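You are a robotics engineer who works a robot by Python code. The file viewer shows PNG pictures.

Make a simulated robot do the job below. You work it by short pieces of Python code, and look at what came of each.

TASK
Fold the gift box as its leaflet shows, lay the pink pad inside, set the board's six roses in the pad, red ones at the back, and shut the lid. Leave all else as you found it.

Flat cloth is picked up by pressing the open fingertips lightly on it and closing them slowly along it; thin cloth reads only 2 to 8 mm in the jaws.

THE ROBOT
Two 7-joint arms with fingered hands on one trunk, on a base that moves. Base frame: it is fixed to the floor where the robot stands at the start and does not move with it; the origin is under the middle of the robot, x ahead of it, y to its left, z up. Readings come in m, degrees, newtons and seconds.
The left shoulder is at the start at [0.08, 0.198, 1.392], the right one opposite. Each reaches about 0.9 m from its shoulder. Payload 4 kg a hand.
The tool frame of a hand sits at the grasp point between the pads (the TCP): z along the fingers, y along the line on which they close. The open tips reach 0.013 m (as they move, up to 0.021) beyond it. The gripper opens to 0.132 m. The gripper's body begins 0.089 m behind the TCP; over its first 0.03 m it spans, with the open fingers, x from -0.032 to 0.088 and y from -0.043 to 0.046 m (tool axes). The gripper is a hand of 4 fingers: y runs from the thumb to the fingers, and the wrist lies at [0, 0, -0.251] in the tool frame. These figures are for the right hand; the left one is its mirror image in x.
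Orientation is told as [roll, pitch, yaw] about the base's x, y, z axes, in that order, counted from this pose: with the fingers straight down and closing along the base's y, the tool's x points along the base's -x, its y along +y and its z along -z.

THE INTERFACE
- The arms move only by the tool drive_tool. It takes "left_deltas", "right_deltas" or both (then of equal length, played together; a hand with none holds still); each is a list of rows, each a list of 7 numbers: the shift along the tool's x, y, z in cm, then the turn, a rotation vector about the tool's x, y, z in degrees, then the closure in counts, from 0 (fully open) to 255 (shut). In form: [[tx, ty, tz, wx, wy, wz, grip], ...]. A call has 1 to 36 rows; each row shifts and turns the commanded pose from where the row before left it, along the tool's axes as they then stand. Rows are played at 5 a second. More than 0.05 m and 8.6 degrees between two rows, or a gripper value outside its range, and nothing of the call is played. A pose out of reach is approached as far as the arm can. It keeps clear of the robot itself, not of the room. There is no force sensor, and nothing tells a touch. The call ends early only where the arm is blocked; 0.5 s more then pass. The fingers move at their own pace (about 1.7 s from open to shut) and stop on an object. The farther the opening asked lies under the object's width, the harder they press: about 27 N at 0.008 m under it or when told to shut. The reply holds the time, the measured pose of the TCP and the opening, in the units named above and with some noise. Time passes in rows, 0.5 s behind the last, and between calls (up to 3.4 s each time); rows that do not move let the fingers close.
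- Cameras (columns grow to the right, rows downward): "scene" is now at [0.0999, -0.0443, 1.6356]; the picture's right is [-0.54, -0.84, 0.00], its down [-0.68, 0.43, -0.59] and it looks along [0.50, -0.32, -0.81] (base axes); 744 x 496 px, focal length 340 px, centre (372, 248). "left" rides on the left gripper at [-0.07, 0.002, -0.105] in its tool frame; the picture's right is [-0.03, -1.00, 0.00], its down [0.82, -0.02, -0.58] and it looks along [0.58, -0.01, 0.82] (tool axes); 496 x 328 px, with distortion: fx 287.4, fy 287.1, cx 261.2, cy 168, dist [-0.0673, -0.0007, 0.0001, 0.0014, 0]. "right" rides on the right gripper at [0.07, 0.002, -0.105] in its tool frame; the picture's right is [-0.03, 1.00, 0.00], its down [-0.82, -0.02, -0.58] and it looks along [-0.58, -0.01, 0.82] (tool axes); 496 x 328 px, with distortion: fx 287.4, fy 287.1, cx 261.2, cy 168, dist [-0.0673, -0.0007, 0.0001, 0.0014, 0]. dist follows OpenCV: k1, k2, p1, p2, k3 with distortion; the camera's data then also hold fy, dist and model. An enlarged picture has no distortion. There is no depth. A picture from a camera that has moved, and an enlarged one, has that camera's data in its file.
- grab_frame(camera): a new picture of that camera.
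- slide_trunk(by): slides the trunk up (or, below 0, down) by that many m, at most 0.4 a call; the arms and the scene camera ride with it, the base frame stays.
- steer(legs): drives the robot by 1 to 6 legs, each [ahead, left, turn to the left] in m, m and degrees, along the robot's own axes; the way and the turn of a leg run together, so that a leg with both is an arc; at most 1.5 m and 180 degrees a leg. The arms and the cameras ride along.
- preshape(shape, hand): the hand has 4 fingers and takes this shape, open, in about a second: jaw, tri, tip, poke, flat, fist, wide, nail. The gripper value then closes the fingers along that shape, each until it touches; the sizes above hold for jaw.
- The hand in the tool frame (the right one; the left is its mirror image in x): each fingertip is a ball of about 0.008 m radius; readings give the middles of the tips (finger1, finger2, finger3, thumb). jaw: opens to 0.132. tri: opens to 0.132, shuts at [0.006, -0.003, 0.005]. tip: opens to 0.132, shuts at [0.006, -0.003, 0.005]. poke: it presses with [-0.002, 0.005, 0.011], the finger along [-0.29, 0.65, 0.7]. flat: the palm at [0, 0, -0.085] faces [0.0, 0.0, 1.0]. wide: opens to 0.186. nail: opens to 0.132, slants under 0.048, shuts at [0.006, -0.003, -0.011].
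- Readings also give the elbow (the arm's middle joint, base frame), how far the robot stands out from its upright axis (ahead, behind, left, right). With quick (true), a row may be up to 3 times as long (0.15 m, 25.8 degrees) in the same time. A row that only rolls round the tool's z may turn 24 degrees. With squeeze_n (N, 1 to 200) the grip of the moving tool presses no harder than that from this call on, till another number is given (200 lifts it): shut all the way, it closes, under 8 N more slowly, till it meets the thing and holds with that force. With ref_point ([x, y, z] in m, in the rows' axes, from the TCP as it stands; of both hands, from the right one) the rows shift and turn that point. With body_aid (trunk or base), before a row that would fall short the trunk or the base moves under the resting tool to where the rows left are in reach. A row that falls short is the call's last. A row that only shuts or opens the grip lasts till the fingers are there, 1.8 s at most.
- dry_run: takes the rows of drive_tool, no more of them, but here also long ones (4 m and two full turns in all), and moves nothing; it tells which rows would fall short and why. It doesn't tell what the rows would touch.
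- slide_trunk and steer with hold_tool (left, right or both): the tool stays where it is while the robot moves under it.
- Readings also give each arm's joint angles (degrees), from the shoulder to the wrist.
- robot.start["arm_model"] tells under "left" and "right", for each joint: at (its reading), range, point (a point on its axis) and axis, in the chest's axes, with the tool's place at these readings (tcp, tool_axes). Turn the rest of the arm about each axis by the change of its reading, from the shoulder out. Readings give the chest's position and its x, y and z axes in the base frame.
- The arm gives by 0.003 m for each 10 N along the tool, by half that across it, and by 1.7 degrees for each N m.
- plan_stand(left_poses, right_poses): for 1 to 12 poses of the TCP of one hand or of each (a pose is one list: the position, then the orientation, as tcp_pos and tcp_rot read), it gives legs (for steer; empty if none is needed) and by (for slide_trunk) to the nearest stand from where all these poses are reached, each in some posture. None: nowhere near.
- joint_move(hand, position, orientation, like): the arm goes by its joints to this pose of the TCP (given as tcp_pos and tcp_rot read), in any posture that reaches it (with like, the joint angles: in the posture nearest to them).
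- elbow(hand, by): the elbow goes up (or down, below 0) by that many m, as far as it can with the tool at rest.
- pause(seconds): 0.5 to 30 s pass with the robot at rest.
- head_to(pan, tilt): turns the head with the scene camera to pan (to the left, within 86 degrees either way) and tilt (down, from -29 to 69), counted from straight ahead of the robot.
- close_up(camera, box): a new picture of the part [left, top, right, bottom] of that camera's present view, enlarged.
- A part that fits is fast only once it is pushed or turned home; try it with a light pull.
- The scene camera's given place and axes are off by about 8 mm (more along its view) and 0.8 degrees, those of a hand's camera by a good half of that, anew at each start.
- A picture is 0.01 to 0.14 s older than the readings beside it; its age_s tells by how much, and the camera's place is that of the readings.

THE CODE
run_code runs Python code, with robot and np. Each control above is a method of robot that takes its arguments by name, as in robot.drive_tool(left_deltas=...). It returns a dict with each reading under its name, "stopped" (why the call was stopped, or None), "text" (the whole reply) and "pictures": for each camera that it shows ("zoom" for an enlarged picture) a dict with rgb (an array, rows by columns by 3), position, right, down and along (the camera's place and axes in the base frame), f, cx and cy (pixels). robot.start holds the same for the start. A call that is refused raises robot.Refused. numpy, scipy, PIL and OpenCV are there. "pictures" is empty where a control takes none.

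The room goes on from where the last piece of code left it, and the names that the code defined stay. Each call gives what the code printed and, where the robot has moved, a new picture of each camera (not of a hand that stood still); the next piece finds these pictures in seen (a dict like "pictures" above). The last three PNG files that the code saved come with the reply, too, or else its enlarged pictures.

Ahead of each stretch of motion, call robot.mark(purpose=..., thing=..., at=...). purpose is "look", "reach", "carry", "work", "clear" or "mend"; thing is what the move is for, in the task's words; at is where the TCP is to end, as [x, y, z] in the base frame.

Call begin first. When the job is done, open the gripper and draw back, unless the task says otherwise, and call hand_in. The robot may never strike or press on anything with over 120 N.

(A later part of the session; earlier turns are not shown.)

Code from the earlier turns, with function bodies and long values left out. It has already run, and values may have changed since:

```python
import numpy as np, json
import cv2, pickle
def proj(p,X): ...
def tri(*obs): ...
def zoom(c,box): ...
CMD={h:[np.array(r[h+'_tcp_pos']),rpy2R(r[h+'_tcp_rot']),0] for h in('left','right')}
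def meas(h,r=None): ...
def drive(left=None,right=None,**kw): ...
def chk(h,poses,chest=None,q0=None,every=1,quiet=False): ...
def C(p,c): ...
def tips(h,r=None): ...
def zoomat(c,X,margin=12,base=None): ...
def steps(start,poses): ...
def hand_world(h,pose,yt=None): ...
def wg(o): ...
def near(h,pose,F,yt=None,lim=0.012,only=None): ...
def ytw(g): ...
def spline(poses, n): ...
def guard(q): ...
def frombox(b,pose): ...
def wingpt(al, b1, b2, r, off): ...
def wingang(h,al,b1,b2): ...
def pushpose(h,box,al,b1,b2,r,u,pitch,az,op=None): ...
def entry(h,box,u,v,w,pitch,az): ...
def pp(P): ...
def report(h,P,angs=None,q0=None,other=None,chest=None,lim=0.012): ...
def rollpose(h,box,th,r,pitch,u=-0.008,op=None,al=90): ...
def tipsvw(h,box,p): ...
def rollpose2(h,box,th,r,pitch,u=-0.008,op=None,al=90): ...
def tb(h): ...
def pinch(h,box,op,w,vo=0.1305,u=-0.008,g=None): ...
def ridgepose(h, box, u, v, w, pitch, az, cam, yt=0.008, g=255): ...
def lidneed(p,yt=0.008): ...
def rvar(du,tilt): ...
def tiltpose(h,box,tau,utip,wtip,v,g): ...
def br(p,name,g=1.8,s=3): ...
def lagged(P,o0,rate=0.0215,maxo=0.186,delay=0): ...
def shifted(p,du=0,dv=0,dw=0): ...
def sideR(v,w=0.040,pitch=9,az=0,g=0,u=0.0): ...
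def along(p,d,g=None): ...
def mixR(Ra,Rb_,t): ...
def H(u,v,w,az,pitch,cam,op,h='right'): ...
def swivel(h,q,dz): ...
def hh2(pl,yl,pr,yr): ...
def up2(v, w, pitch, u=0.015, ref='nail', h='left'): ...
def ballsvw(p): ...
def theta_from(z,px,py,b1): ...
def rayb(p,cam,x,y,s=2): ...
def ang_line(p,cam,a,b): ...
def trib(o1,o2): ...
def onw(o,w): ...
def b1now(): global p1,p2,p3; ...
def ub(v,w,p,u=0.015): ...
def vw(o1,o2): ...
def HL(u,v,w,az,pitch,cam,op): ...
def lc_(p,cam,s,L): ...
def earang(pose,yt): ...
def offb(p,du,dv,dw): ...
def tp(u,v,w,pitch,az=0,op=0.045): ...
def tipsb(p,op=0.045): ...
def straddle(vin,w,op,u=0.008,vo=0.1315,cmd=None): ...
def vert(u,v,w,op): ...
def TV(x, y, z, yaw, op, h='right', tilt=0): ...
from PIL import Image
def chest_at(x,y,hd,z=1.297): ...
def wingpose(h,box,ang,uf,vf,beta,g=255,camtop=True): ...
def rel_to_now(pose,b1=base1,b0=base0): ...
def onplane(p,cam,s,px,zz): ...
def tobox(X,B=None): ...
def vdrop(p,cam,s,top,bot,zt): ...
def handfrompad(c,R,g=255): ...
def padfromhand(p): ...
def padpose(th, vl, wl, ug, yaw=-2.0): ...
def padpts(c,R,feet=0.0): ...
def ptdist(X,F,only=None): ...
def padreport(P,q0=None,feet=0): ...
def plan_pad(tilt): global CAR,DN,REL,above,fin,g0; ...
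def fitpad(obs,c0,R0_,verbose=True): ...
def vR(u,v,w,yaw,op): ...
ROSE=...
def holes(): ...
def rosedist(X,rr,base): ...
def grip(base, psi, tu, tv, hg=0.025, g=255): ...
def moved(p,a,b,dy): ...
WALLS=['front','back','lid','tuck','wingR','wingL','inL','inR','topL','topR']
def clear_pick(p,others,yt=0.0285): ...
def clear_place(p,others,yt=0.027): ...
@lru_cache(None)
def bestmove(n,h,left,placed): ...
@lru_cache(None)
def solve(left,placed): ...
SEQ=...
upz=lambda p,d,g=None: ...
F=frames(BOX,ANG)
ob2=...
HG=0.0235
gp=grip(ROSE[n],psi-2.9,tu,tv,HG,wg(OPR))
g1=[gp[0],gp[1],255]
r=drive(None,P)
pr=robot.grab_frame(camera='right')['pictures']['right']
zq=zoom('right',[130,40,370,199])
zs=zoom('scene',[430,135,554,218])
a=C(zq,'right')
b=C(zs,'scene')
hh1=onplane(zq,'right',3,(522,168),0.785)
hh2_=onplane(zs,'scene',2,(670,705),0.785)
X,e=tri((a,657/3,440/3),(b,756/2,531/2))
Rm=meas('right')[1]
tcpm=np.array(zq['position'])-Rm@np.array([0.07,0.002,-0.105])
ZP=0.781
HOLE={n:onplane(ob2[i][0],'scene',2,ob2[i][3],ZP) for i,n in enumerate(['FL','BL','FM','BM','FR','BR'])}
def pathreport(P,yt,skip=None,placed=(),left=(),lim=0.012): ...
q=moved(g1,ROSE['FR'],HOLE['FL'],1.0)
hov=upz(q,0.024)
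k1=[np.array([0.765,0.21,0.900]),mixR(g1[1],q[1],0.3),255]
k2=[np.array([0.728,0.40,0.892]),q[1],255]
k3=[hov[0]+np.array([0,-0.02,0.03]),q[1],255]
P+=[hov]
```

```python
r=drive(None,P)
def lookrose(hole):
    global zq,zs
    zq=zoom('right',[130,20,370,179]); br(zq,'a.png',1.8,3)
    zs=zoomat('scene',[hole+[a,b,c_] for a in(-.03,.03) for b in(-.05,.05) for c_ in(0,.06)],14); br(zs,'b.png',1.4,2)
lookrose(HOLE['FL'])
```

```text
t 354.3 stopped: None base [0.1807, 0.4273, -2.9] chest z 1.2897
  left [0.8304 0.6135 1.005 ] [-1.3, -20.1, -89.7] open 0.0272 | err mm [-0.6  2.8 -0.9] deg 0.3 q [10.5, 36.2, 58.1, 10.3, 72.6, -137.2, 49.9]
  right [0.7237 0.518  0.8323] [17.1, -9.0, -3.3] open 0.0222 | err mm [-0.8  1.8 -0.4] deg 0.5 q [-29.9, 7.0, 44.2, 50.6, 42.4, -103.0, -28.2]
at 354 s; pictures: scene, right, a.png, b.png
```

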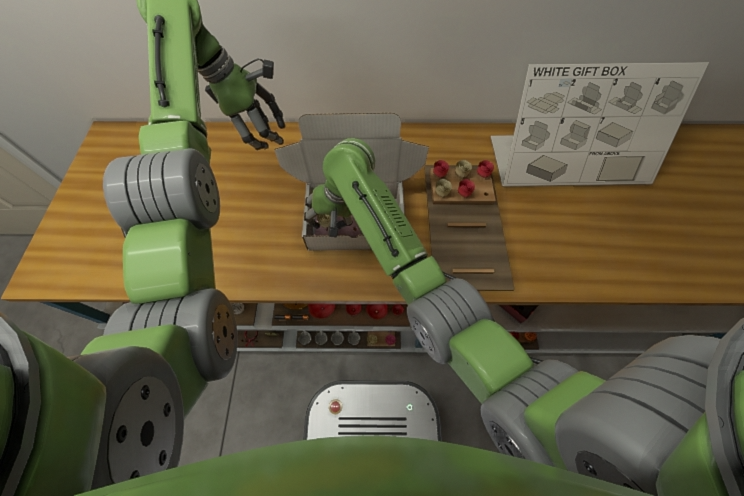

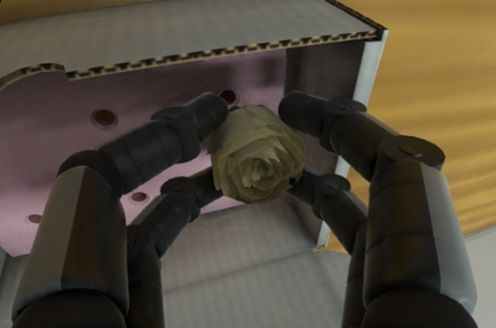

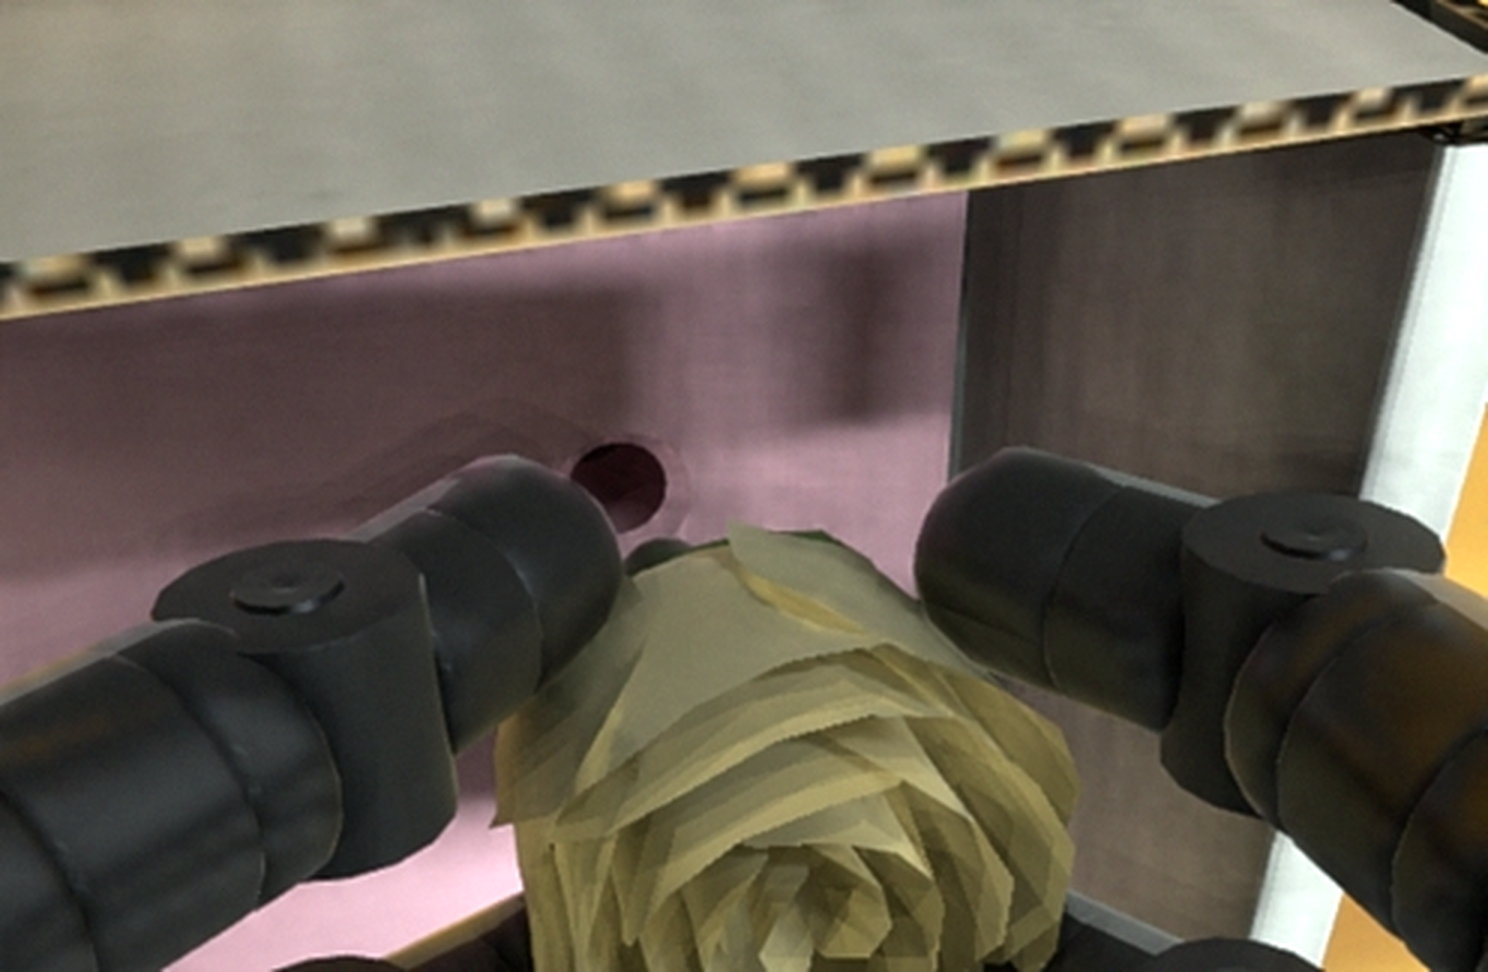

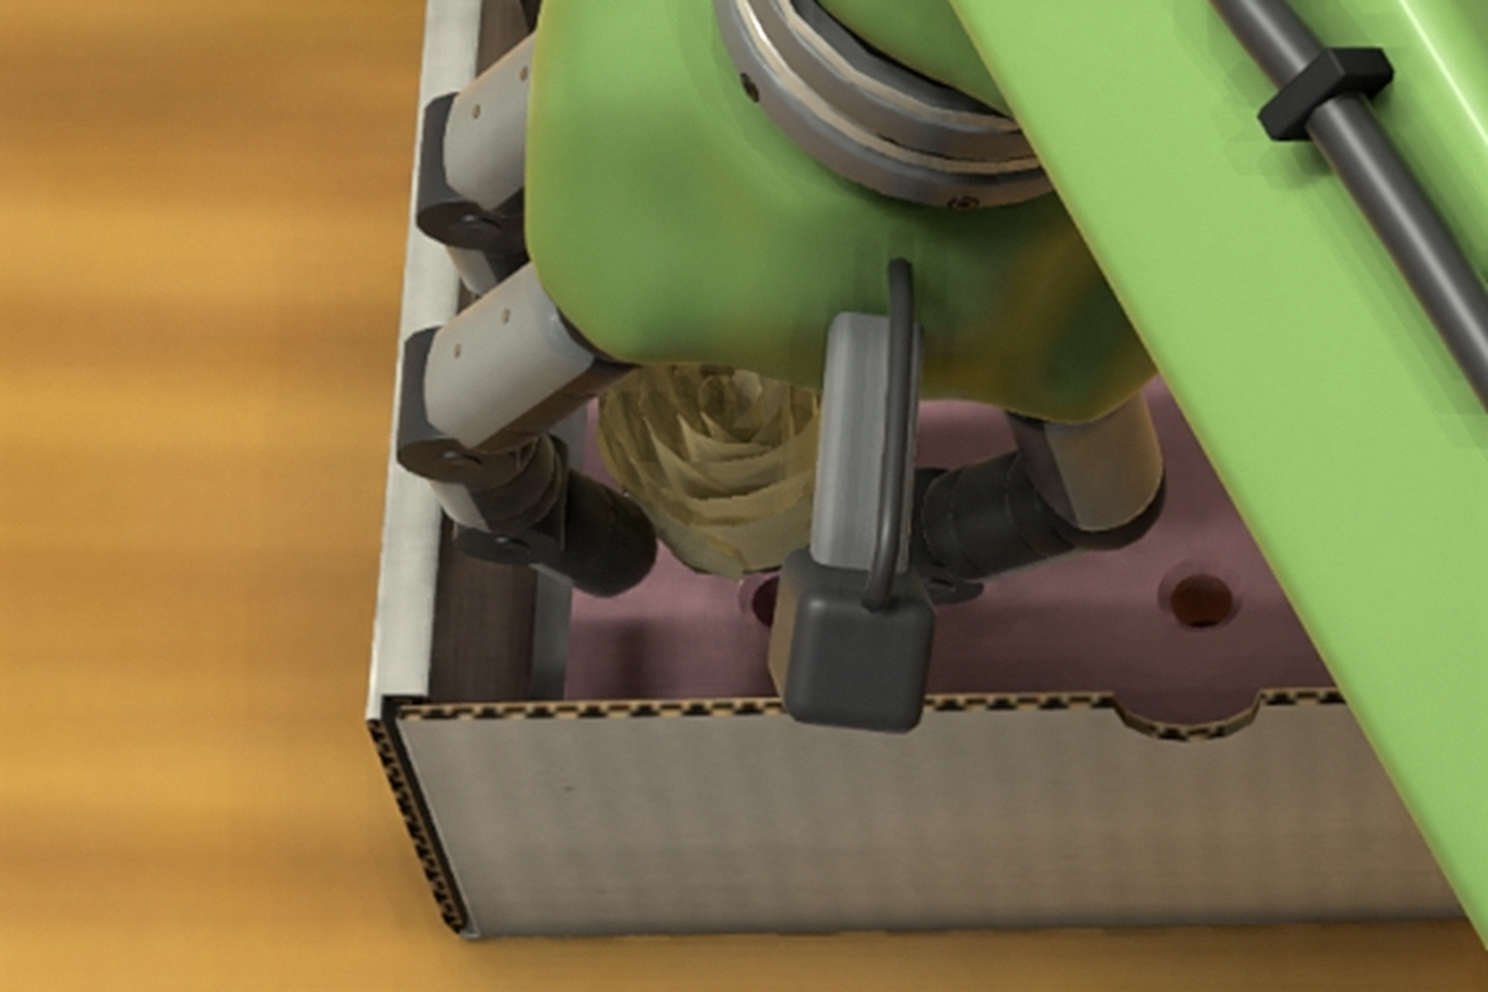

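```python
def camtcp(zq): return np.array(zq['position'])-meas('right')[1]@np.array([0.07,0.002,-0.105])
tc=camtcp(zq); print(tc,CMD['right'][0])
hx=onplane(zq,'right',3,(622,494),ZP); st=onplane(zq,'right',3,(661,573),tc[2]-0.0393); print(hx,st,st-hx,st-tc)
print(onplane(zs,'scene',2,(1201,596),ZP),HOLE['FM'])
```

```text
[0.7234 0.5174 0.8337] [0.7245 0.5162 0.8327]
[0.7243 0.5185 0.781 ] [0.725  0.5191 0.7944] [0.0007 0.0006 0.0134] [ 0.0016  0.0017 -0.0393]
[0.7214 0.4498 0.781 ] [0.722  0.4501 0.781 ]
at 354 s; pictures: none, as the robot has not moved
```

```python
q2=[q[0]+np.array([-0.0005,-0.0005,0]),q[1],255]
P=[upz(q2,d) for d in(0.016,0.010,0.005,0.001,-0.002)]
r=drive(None,P); print(r['right_fingertips'])
lookrose(HOLE['FL']); print(camtcp(zq)-CMD['right'][0])
```

```text
t 355.8 stopped: None base [0.1807, 0.4273, -2.9] chest z 1.2898
  left [0.8302 0.6136 1.005 ] [-1.3, -20.1, -89.7] open 0.0272 | err mm [-0.8  2.9 -0.9] deg 0.3 q [10.5, 36.2, 58.1, 10.3, 72.6, -137.2, 49.9]
  right [0.7233 0.5176 0.8073] [17.1, -9.0, -3.3] open 0.0221 | err mm [-0.7  1.9  0.6] deg 0.5 q [-29.8, 7.9, 40.7, 49.5, 40.3, -98.1, -31.2]
[[0.0177, 0.0191, 0.0046], [-0.0176, 0.019, 0.0042], [-0.0184, -0.0179, 0.0058], [0.0192, -0.0178, 0.0048]]
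[0.0002 0.0006 0.0007]
at 356 s; pictures: scene, right, a.png, b.png
```

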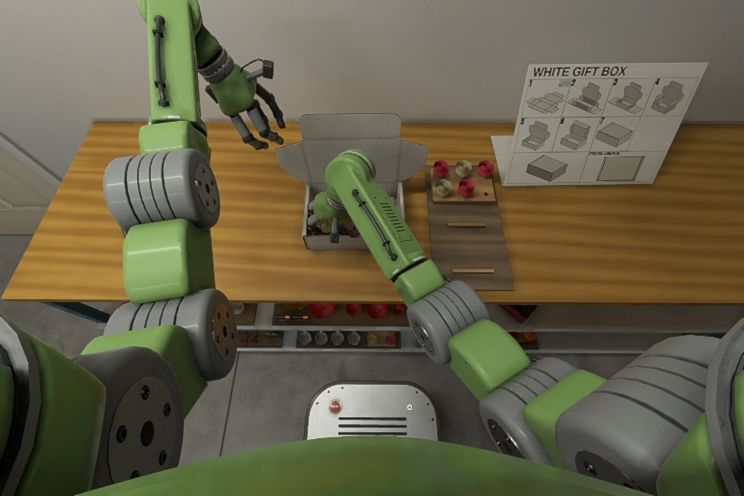

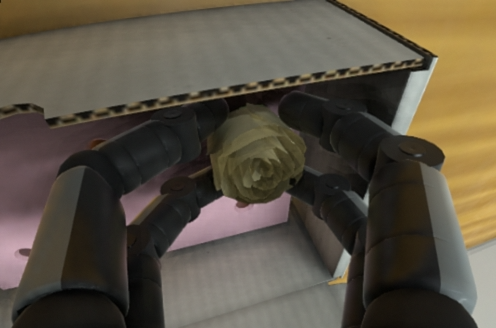

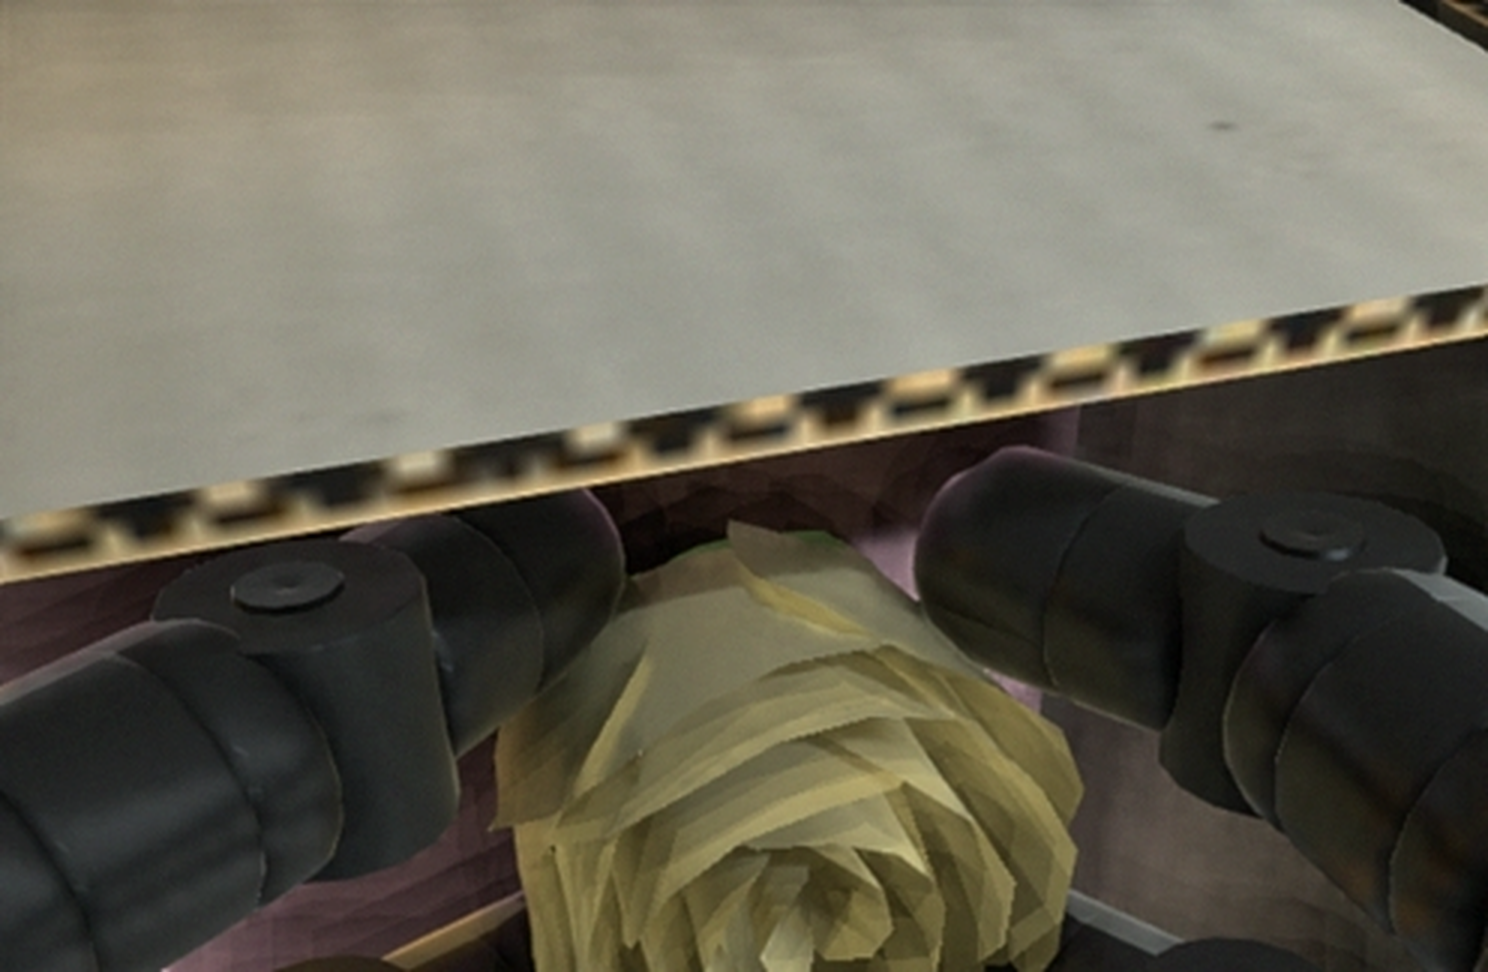

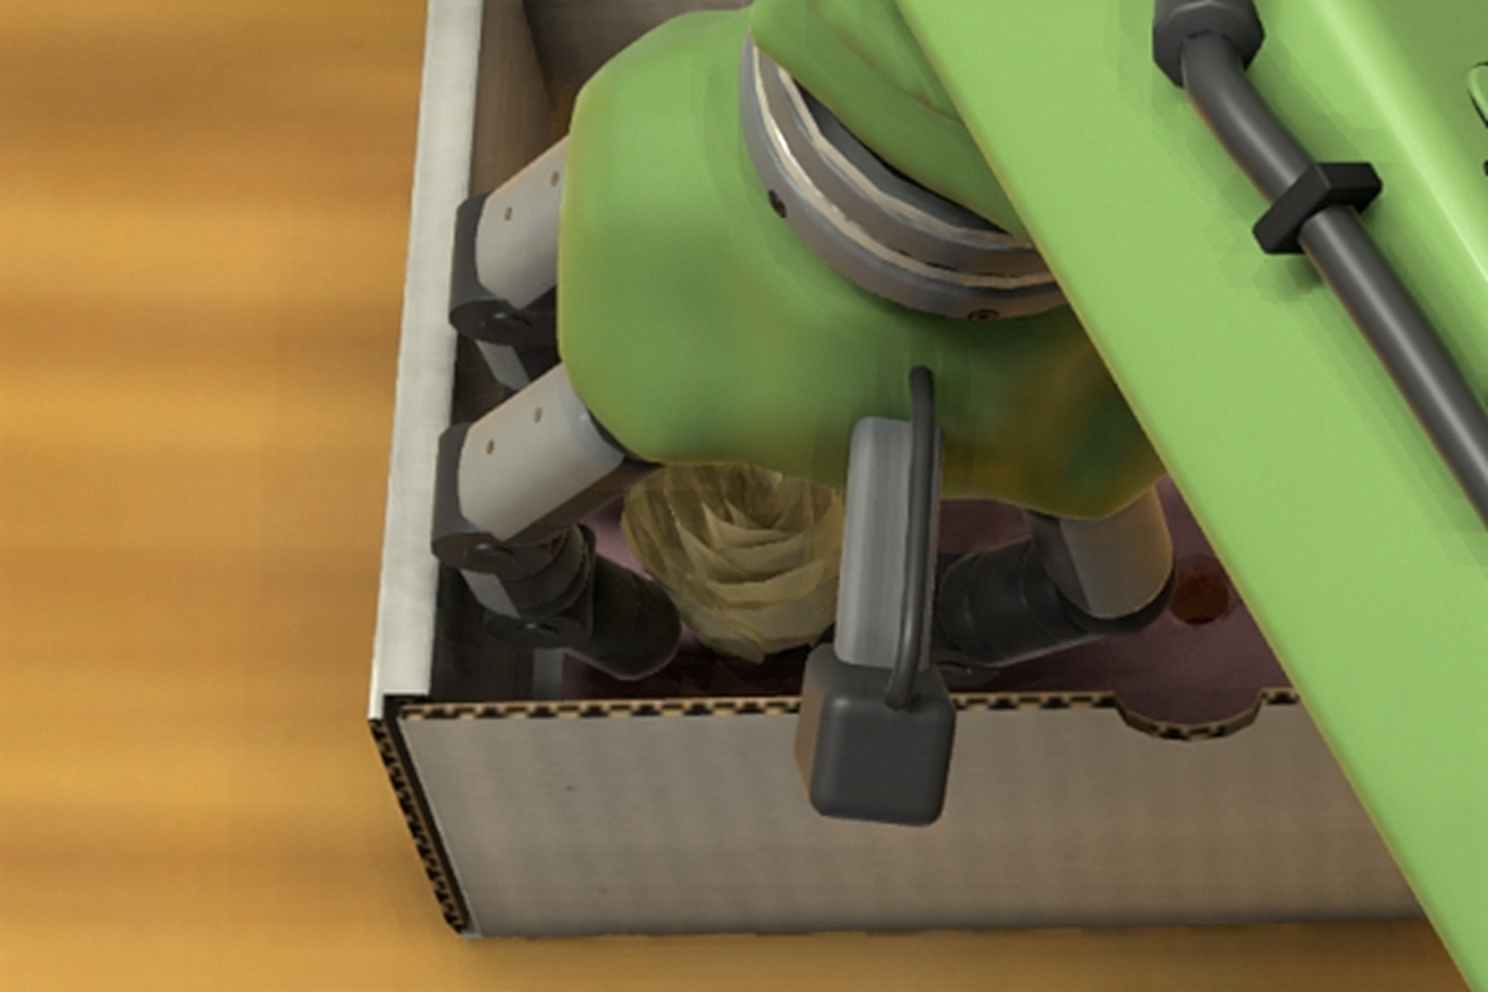

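```python
robot.mark(purpose='work',thing='cream rose',at=[float(x) for x in upz(q2,-0.0045)[0]])
r=drive(None,[upz(q2,-0.0045)]); print(r['right_fingertips'])
lookrose(HOLE['FL']); print(camtcp(zq)-CMD['right'][0])
```

```text
t 356.5 stopped: None base [0.1807, 0.4273, -2.9] chest z 1.289
  left [0.8299 0.6135 1.0052] [-1.3, -20.1, -89.7] open 0.0272 | err mm [-1.1  2.8 -0.7] deg 0.3 q [10.5, 36.3, 57.9, 10.3, 72.5, -137.1, 49.8]
  right [0.7254 0.5164 0.8074] [17.2, -9.0, -3.4] open 0.0225 | err mm [1.4 0.7 3.2] deg 0.4 q [-29.7, 8.3, 40.4, 49.2, 40.3, -97.8, -31.4]
[[0.0177, 0.0191, 0.0046], [-0.0176, 0.019, 0.0042], [-0.0179, -0.0182, 0.0047], [0.0191, -0.0173, 0.005]]
[-0.0001  0.0019  0.0024]
at 357 s; pictures: scene, a.png, b.png
```

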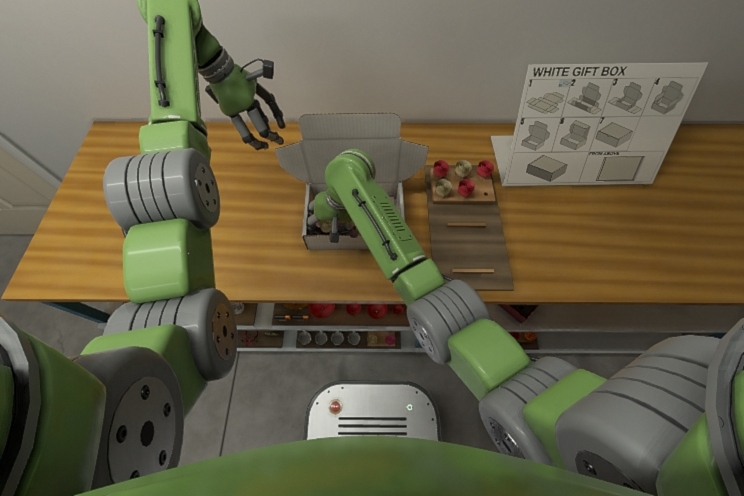

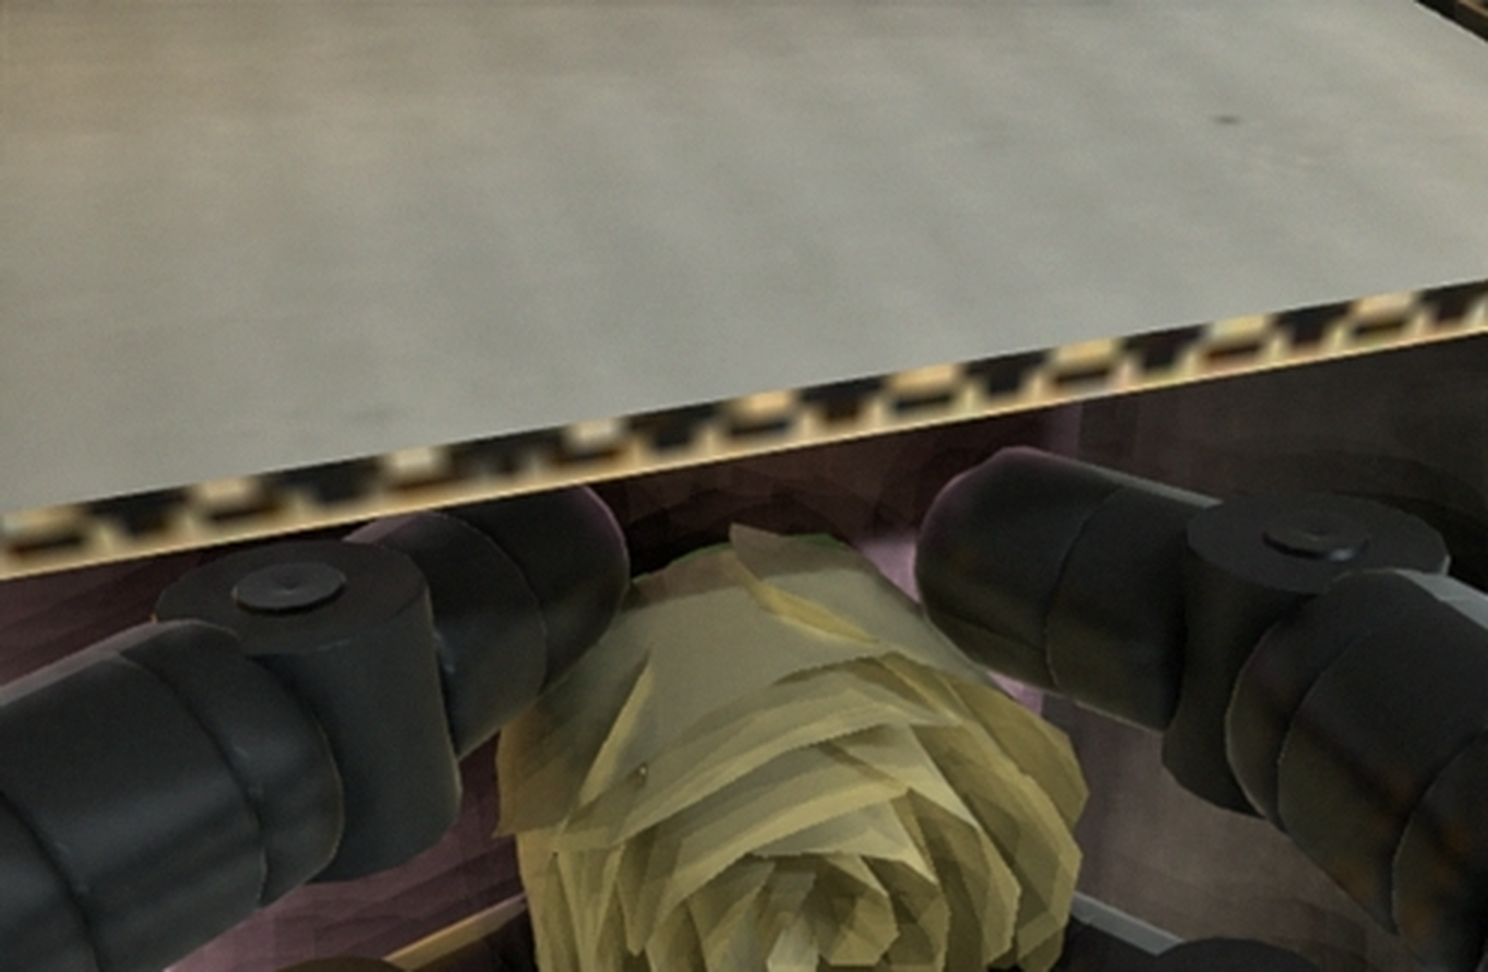

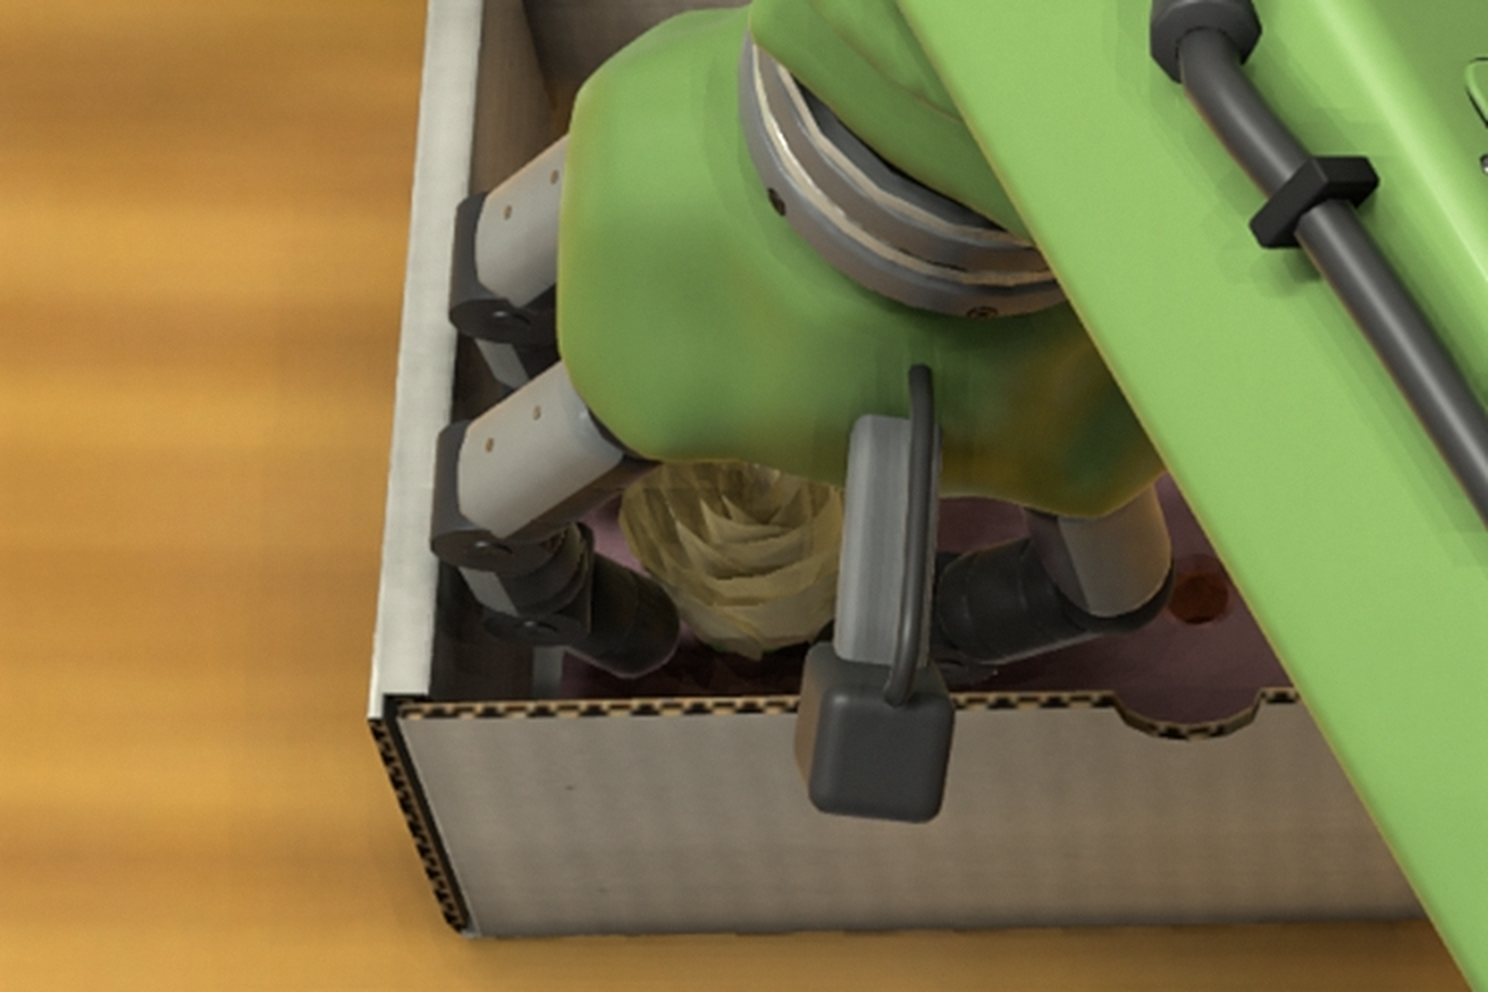

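```python
OPR=0.042; LEFT=['FM','FL','BR','BM','BL']; PLACED=['FL']
def leave_and_reach(qseat,gp,mid,opn=0.036,n=None):
    o0=upz(qseat,-0.001,wg(opn)); o1=upz(o0,0.012); o2=upz(o0,0.05)
    pre=upz(gp,0.04); 
    ks=[[np.array(m[:3]),mixR(o0[1],gp[1],m[3]),wg(OPR)] for m in mid]
    P=[o0,upz(o0,0.002),o1]+spline([o1,o2]+ks+[pre],n)+[upz(gp,d) for d in(0.022,0.009,0.002,0)]+[[gp[0],gp[1],255]]
    return P
n,h,(psi,tu,tv),dy=SEQ[1]; gp=grip(ROSE[n],psi-2.9,tu,tv,HG,wg(OPR)); gp[0]=gp[0]+np.array([0.0012,-0.001,0])
P=leave_and_reach(q2,gp,[(0.728,0.44,0.882,0.2),(0.75,0.28,0.882,0.6),(0.795,0.18,0.868,0.95)])
steps(CMD['right'],P); pathreport(P[:-1],None,placed=[],left=[x for x in LEFT if x!=n])
```

```text
max step cm 4.4 deg 0.4
0 [0.724 0.516 0.808] [-29   9  40  49  41 -98 -32] e0.0 g0.07 {'front': 11, 'topL': 8, 'inL': 7} rose 0.225 hh 0.12
1 [0.724 0.516 0.81 ] [-29   9  41  49  41 -98 -32] e0.0 g0.07 {'front': 12, 'topL': 8, 'inL': 7} rose 0.225 hh 0.11
2 [0.724 0.516 0.82 ] [ -29    8   42   49   42 -100  -31] e0.0 g0.07 {'topL': 9, 'inL': 9} rose 0.226 hh 0.11
3 [0.724 0.516 0.856] [ -29    7   47   50   45 -107  -27] e0.0 g0.06 {} rose 0.234 hh 0.10
4 [0.725 0.495 0.872] [ -27    5   50   52   47 -111  -26] e0.0 g0.04 {} rose 0.220 hh 0.11
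5 [0.727 0.452 0.881] [ -22    1   54   55   51 -115  -28] e0.0 g0.00 {} rose 0.186 hh 0.13
6 [0.73  0.416 0.882] [ -18   -1   55   56   53 -117  -31] e0.0 g-0.01 {} rose 0.157 hh 0.16
7 [0.734 0.381 0.882] [ -13   -3   56   57   55 -119  -34] e0.0 g-0.01 {} rose 0.127 hh 0.18
8 [0.738 0.345 0.882] [  -9   -3   56   58   56 -121  -37] e0.0 g-0.01 {} rose 0.099 hh 0.22
9 [0.744 0.309 0.882] [  -4   -2   55   57   58 -122  -40] e0.0 g-0.00 {} rose 0.072 hh 0.25
10 [0.751 0.275 0.882] [   0   -1   54   56   59 -123  -44] e0.0 g-0.00 {} rose 0.052 hh 0.28
11 [0.763 0.242 0.88 ] [   4    3   52   54   59 -122  -48] e0.0 g-0.00 {} rose 0.041 hh 0.31
12 [0.778 0.209 0.875] [   7    8   48   51   58 -121  -53] e0.0 g-0.02 {} rose 0.037 hh 0.34
13 [0.795 0.179 0.868] [  10   15   43   47   57 -118  -58] e0.0 g-0.04 {} rose 0.038 hh 0.37
14 [0.815 0.154 0.853] [  12   22   35   42   54 -112  -64] e0.0 g-0.08 {} rose 0.024 hh 0.40
15 [0.815 0.154 0.835] [  12   23   33   41   52 -109  -66] e0.0 g-0.08 {} rose 0.010 hh 0.40
16 [0.815 0.154 0.822] [  12   24   31   41   51 -106  -68] e0.0 g-0.09 {} rose 0.007 hh 0.41
17 [0.815 0.154 0.815] [  12   24   30   41   50 -105  -69] e0.0 g-0.09 {} rose 0.006 hh 0.41
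18 [0.815 0.154 0.813] [  12   24   29   40   50 -105  -69] e0.0 g-0.09 {} rose 0.006 hh 0.41
at 357 s; pictures: none, as the robot has not moved
```

```python
def leave_and_reach(qseat,gp,mid,opn=0.036,n=None):
    o0=upz(qseat,-0.001,wg(opn)); o1=upz(o0,0.012); o2=upz(o0,0.05)
    pre=upz(gp,0.045); 
    ks=[[np.array(m[:3]),mixR(o0[1],gp[1],m[3]),wg(OPR)] for m in mid]
    return [o0,upz(o0,0.002),o1]+spline([o1,o2]+ks+[pre],n)+[upz(gp,d) for d in(0.027,0.012,0.003,0)]+[[gp[0],gp[1],255]]
P=leave_and_reach(q2,gp,[(0.728,0.44,0.882,0.2),(0.75,0.28,0.884,0.6),(0.795,0.18,0.874,0.95)])
robot.mark(purpose='reach',thing='red rose',at=[float(x) for x in gp[0]])
r=drive(None,P)
def gripcheck(n):
    global pr,zs
    print(r['right_fingertips']); print(np.round(tips('right')-ROSE[n],4),np.round(np.linalg.norm((tips('right')-ROSE[n])[:,:2],axis=1),4))
    zq=zoom('right',[130,20,370,199]); br(zq,'b.png',1.6,2); print(camtcp(zq)-CMD['right'][0])
    zs=zoom('scene',[280,150,430,260]); br(zs,'a.png',1.2,2)
gripcheck(n)
```

```text
t 362.8 stopped: None base [0.1807, 0.4273, -2.9] chest z 1.2889
  left [0.8309 0.6119 1.0066] [-1.4, -20.0, -89.6] open 0.0272 | err mm [-0.1  1.2  0.7] deg 0.2 q [10.5, 36.1, 58.3, 10.3, 72.6, -137.2, 49.9]
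  right [0.8123 0.1555 0.8147] [15.4, -11.0, -4.5] open 0.0263 | err mm [-2.5  1.9  1.9] deg 0.3 q [12.0, 20.6, 33.7, 40.7, 50.3, -105.2, -68.3]
[[0.018, 0.0193, 0.0039], [-0.018, 0.0182, 0.0046], [-0.0178, -0.0205, 0.0038], [0.0191, -0.0192, 0.0044]]
[[-0.0186  0.0207  0.0276]
 [ 0.0168  0.0171  0.0335]
 [ 0.0154 -0.0204  0.0242]
 [-0.0205 -0.0162  0.0169]] [0.0278 0.0239 0.0256 0.0261]
[-0.002   0.0006 -0.0002]
at 363 s; pictures: scene, right, b.png, a.png
```

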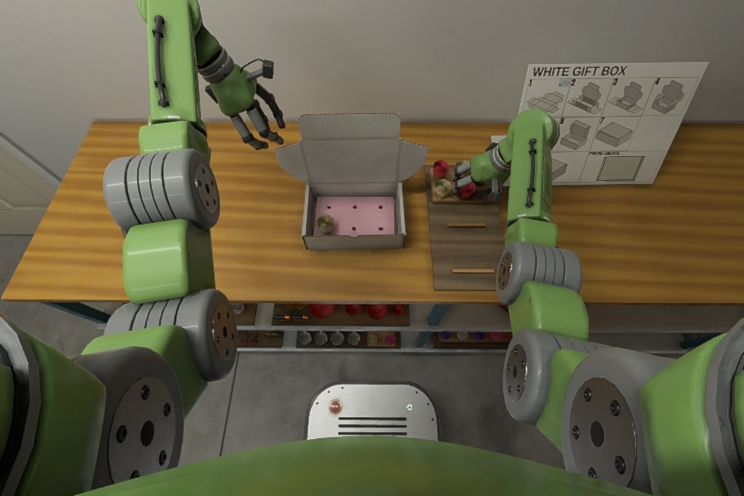

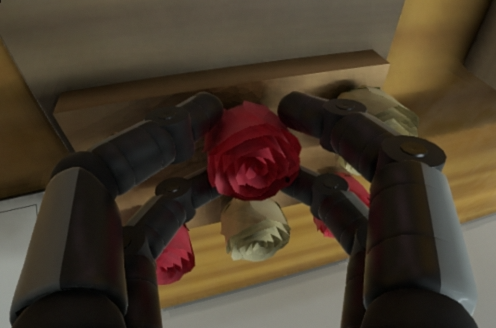

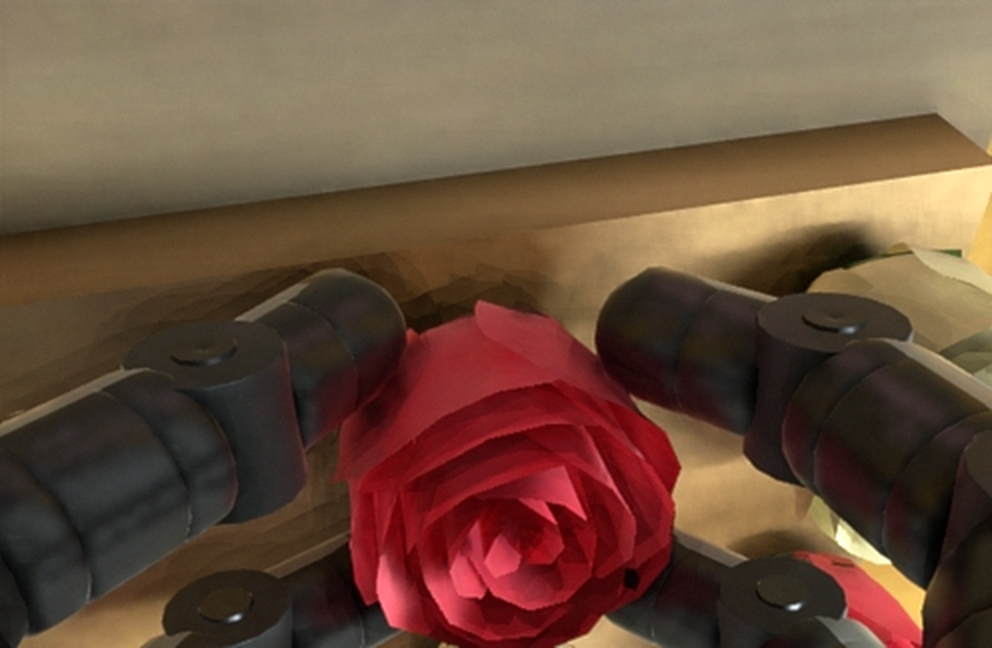

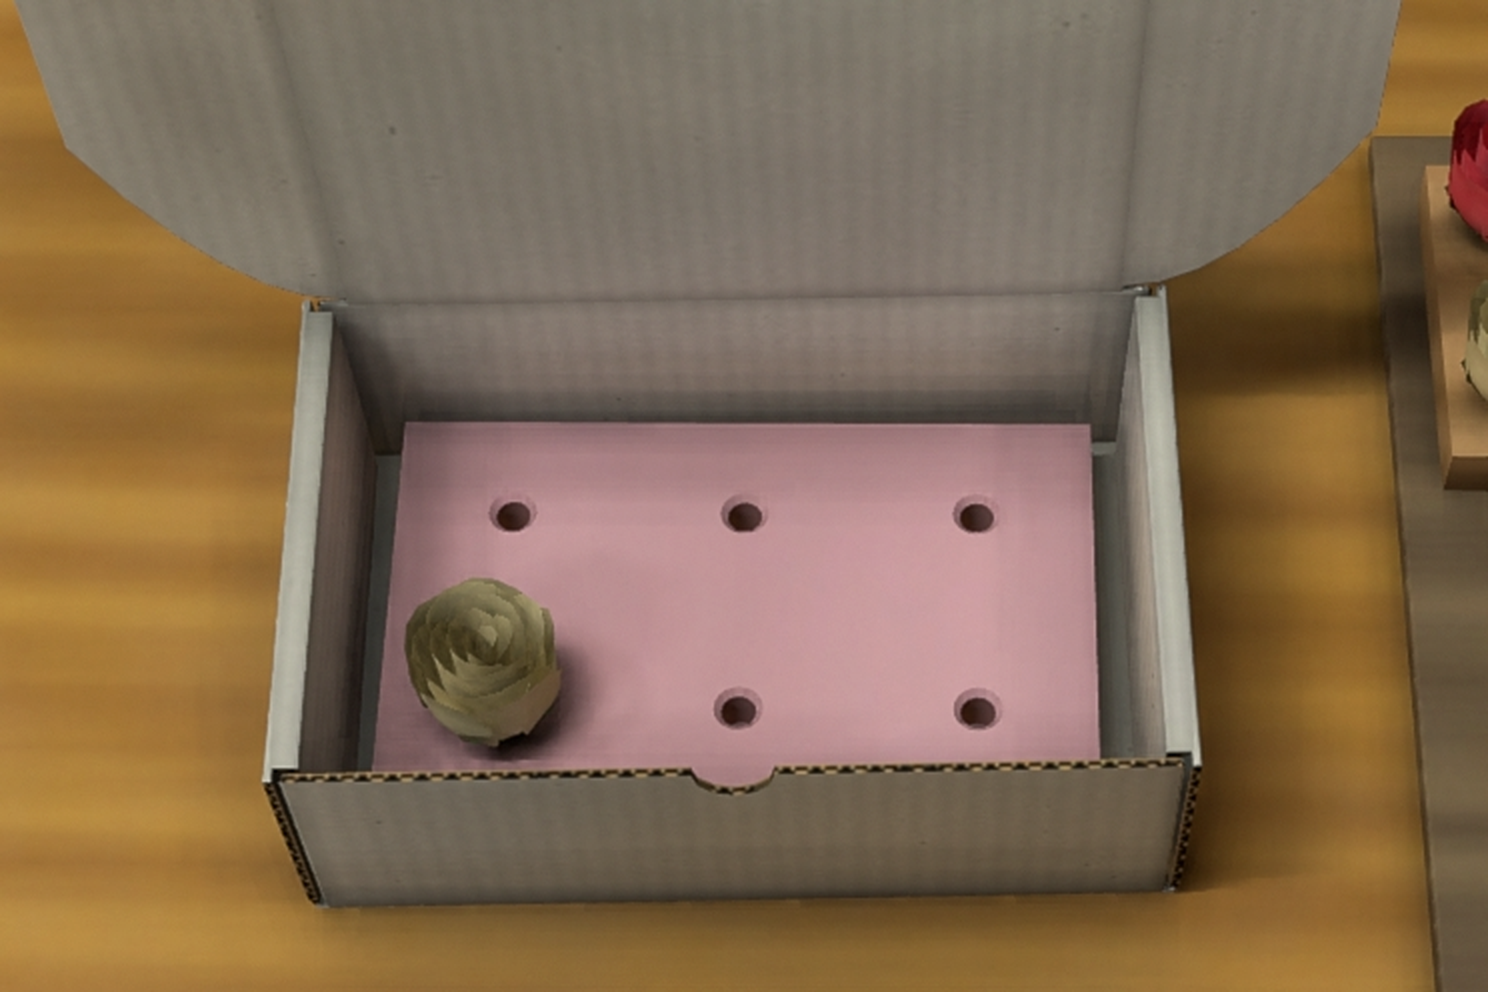

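```python
def setholes(d):
    for k,px in d.items():
        X=onplane(zs,'scene',2,px,ZP); print(k,np.round((X-HOLE[k])*1000,1),end=' '); HOLE[k]=X
    print()
setholes({'BL':(513,513),'BM':(744,513),'BR':(976,513),'FM':(738,707),'FR':(977,708)})
def carry(n,h,dy,mid,back=(0,-0.02,0.03),n_=None):
    global q,hov
    g1=[gp[0],gp[1],255]; q=moved(g1,ROSE[n],HOLE[h],dy); hov=upz(q,0.024)
    l1=upz(g1,0.03); ks=[[np.array(m[:3]),mixR(g1[1],q[1],m[3]),255] for m in mid]; k3=[hov[0]+np.array(back),q[1],255]
    return [upz(g1,0.005),upz(g1,0.015),l1]+spline([l1,upz(g1,0.06)]+ks+[k3,hov],n_)+[hov]
P=carry('FM','BL',1.0,[(0.77,0.24,0.896,0.4),(0.762,0.40,0.890,1)],(-0.008,-0.02,0.03)); LEFT.remove('FM')
steps(CMD['right'],P); pathreport(P,0.0195,placed=PLACED,left=LEFT)
```

```text
BL [ 1.5 -0.   0. ] BM [ 1.2  0.2 -0. ] BR [ 0.8 -0.1 -0. ] FM [1.  0.5 0. ] FR [0.4 0.7 0. ] 
max step cm 4.5 deg 0.1
0 [0.815 0.154 0.818] [  12   22   33   39   51 -105  -69] e0.0 g-0.08 {} rose 0.014 hh 0.41
1 [0.815 0.154 0.828] [  12   22   34   40   51 -107  -67] e0.0 g-0.08 {} rose 0.015 hh 0.41
2 [0.815 0.154 0.843] [  12   21   37   40   53 -110  -65] e0.0 g-0.08 {} rose 0.020 hh 0.41
3 [0.814 0.154 0.875] [  12   20   42   40   56 -116  -61] e0.0 g-0.07 {} rose 0.045 hh 0.40
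4 [0.799 0.176 0.887] [  10   14   48   44   58 -120  -56] e0.0 g-0.04 {} rose 0.055 hh 0.37
5 [0.778 0.215 0.895] [   6    6   54   49   59 -123  -50] e0.0 g-0.01 {} rose 0.056 hh 0.34
6 [0.769 0.251 0.896] [   2    2   57   51   58 -123  -46] e0.0 g-0.00 {} rose 0.059 hh 0.30
7 [0.766 0.286 0.895] [  -2    1   57   52   57 -121  -43] e0.0 g0.00 {} rose 0.068 hh 0.27
8 [0.764 0.322 0.894] [  -7    1   57   52   55 -120  -40] e0.0 g0.00 {} rose 0.089 hh 0.23
9 [0.763 0.359 0.893] [ -11    1   57   52   53 -118  -37] e0.0 g0.00 {} rose 0.114 hh 0.20
10 [0.762 0.394 0.89 ] [ -15    3   55   51   51 -116  -35] e0.0 g0.01 {} rose 0.099 hh 0.17
11 [0.765 0.43  0.886] [ -19    6   53   49   48 -112  -33] e0.0 g0.04 {} rose 0.072 hh 0.13
12 [0.775 0.465 0.876] [ -23   12   48   45   44 -108  -32] e0.0 g0.08 {} rose 0.051 hh 0.11
13 [0.784 0.494 0.862] [ -25   18   42   41   41 -102  -33] e0.0 g0.13 {} rose 0.037 hh 0.08
14 [0.792 0.513 0.833] [-27  24  35  37  37 -94 -36] e0.0 g0.18 {'back': 7, 'lid': 8} rose 0.025 hh 0.07
15 [0.792 0.513 0.833] [-27  24  35  37  37 -94 -36] e0.0 g0.18 {'back': 7, 'lid': 8} rose 0.025 hh 0.07
at 363 s; pictures: none, as the robot has not moved
```

```python
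robot.mark(purpose='carry',thing='red rose',at=[float(x) for x in q[0]])
r=drive(None,P)
def lookrose(hole,box=[130,20,370,179]):
    global zq,zs
    zq=zoom('right',box); zs=zoomat('scene',[hole+[a,b,c_] for a in(-.03,.03) for b in(-.05,.05) for c_ in(0,.06)],14); br(zs,'b.png',1.4,1)
    im=np.clip(np.array(Image.fromarray(zq['rgb']).resize((zq['rgb'].shape[1]*3,zq['rgb'].shape[0]*3),Image.LANCZOS))*1.9,0,255).astype(np.uint8)
    tc=camtcp(zq); off=(HOLEQ-q[0]); tip=tc+off+np.array([0,0,-0.0117])
    for X,rad,col in((hole,0.00685,(0,255,255)),(tip,0.0038,(255,255,0))):
        uv=proj(C(zq,'right'),[X+[rad*np.cos(t),rad*np.sin(t),0] for t in np.linspace(0,2*np.pi,24)])*3
        for p_ in uv: cv2.circle(im,tuple(int(round(x)) for x in p_),1,col,-1)
        print(np.round(proj(C(zq,'right'),[X])[0]*3))
    Image.fromarray(im).save('a.png'); print('tcp-cmd',np.round((tc-CMD['right'][0])*1000,1))
HOLEQ=HOLE['BL']; lookrose(HOLEQ)
```

```text
t 367.2 stopped: None base [0.1807, 0.4273, -2.9] chest z 1.2847
  left [0.8312 0.6115 1.0054] [-1.3, -20.2, -89.6] open 0.0272 | err mm [ 0.2  0.8 -0.5] deg 0.2 q [10.5, 36.3, 58.6, 9.9, 72.9, -137.5, 50.2]
  right [0.789  0.5152 0.8295] [15.4, -11.0, -3.4] open 0.0257 | err mm [-3.1  2.4 -3.3] deg 0.2 q [-27.5, 22.8, 36.1, 36.9, 36.9, -94.3, -35.4]
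[641. 502.]
[674. 537.]
tcp-cmd [-2.2  1.3 -2.6]
at 367 s; pictures: scene, right, b.png, a.png
```

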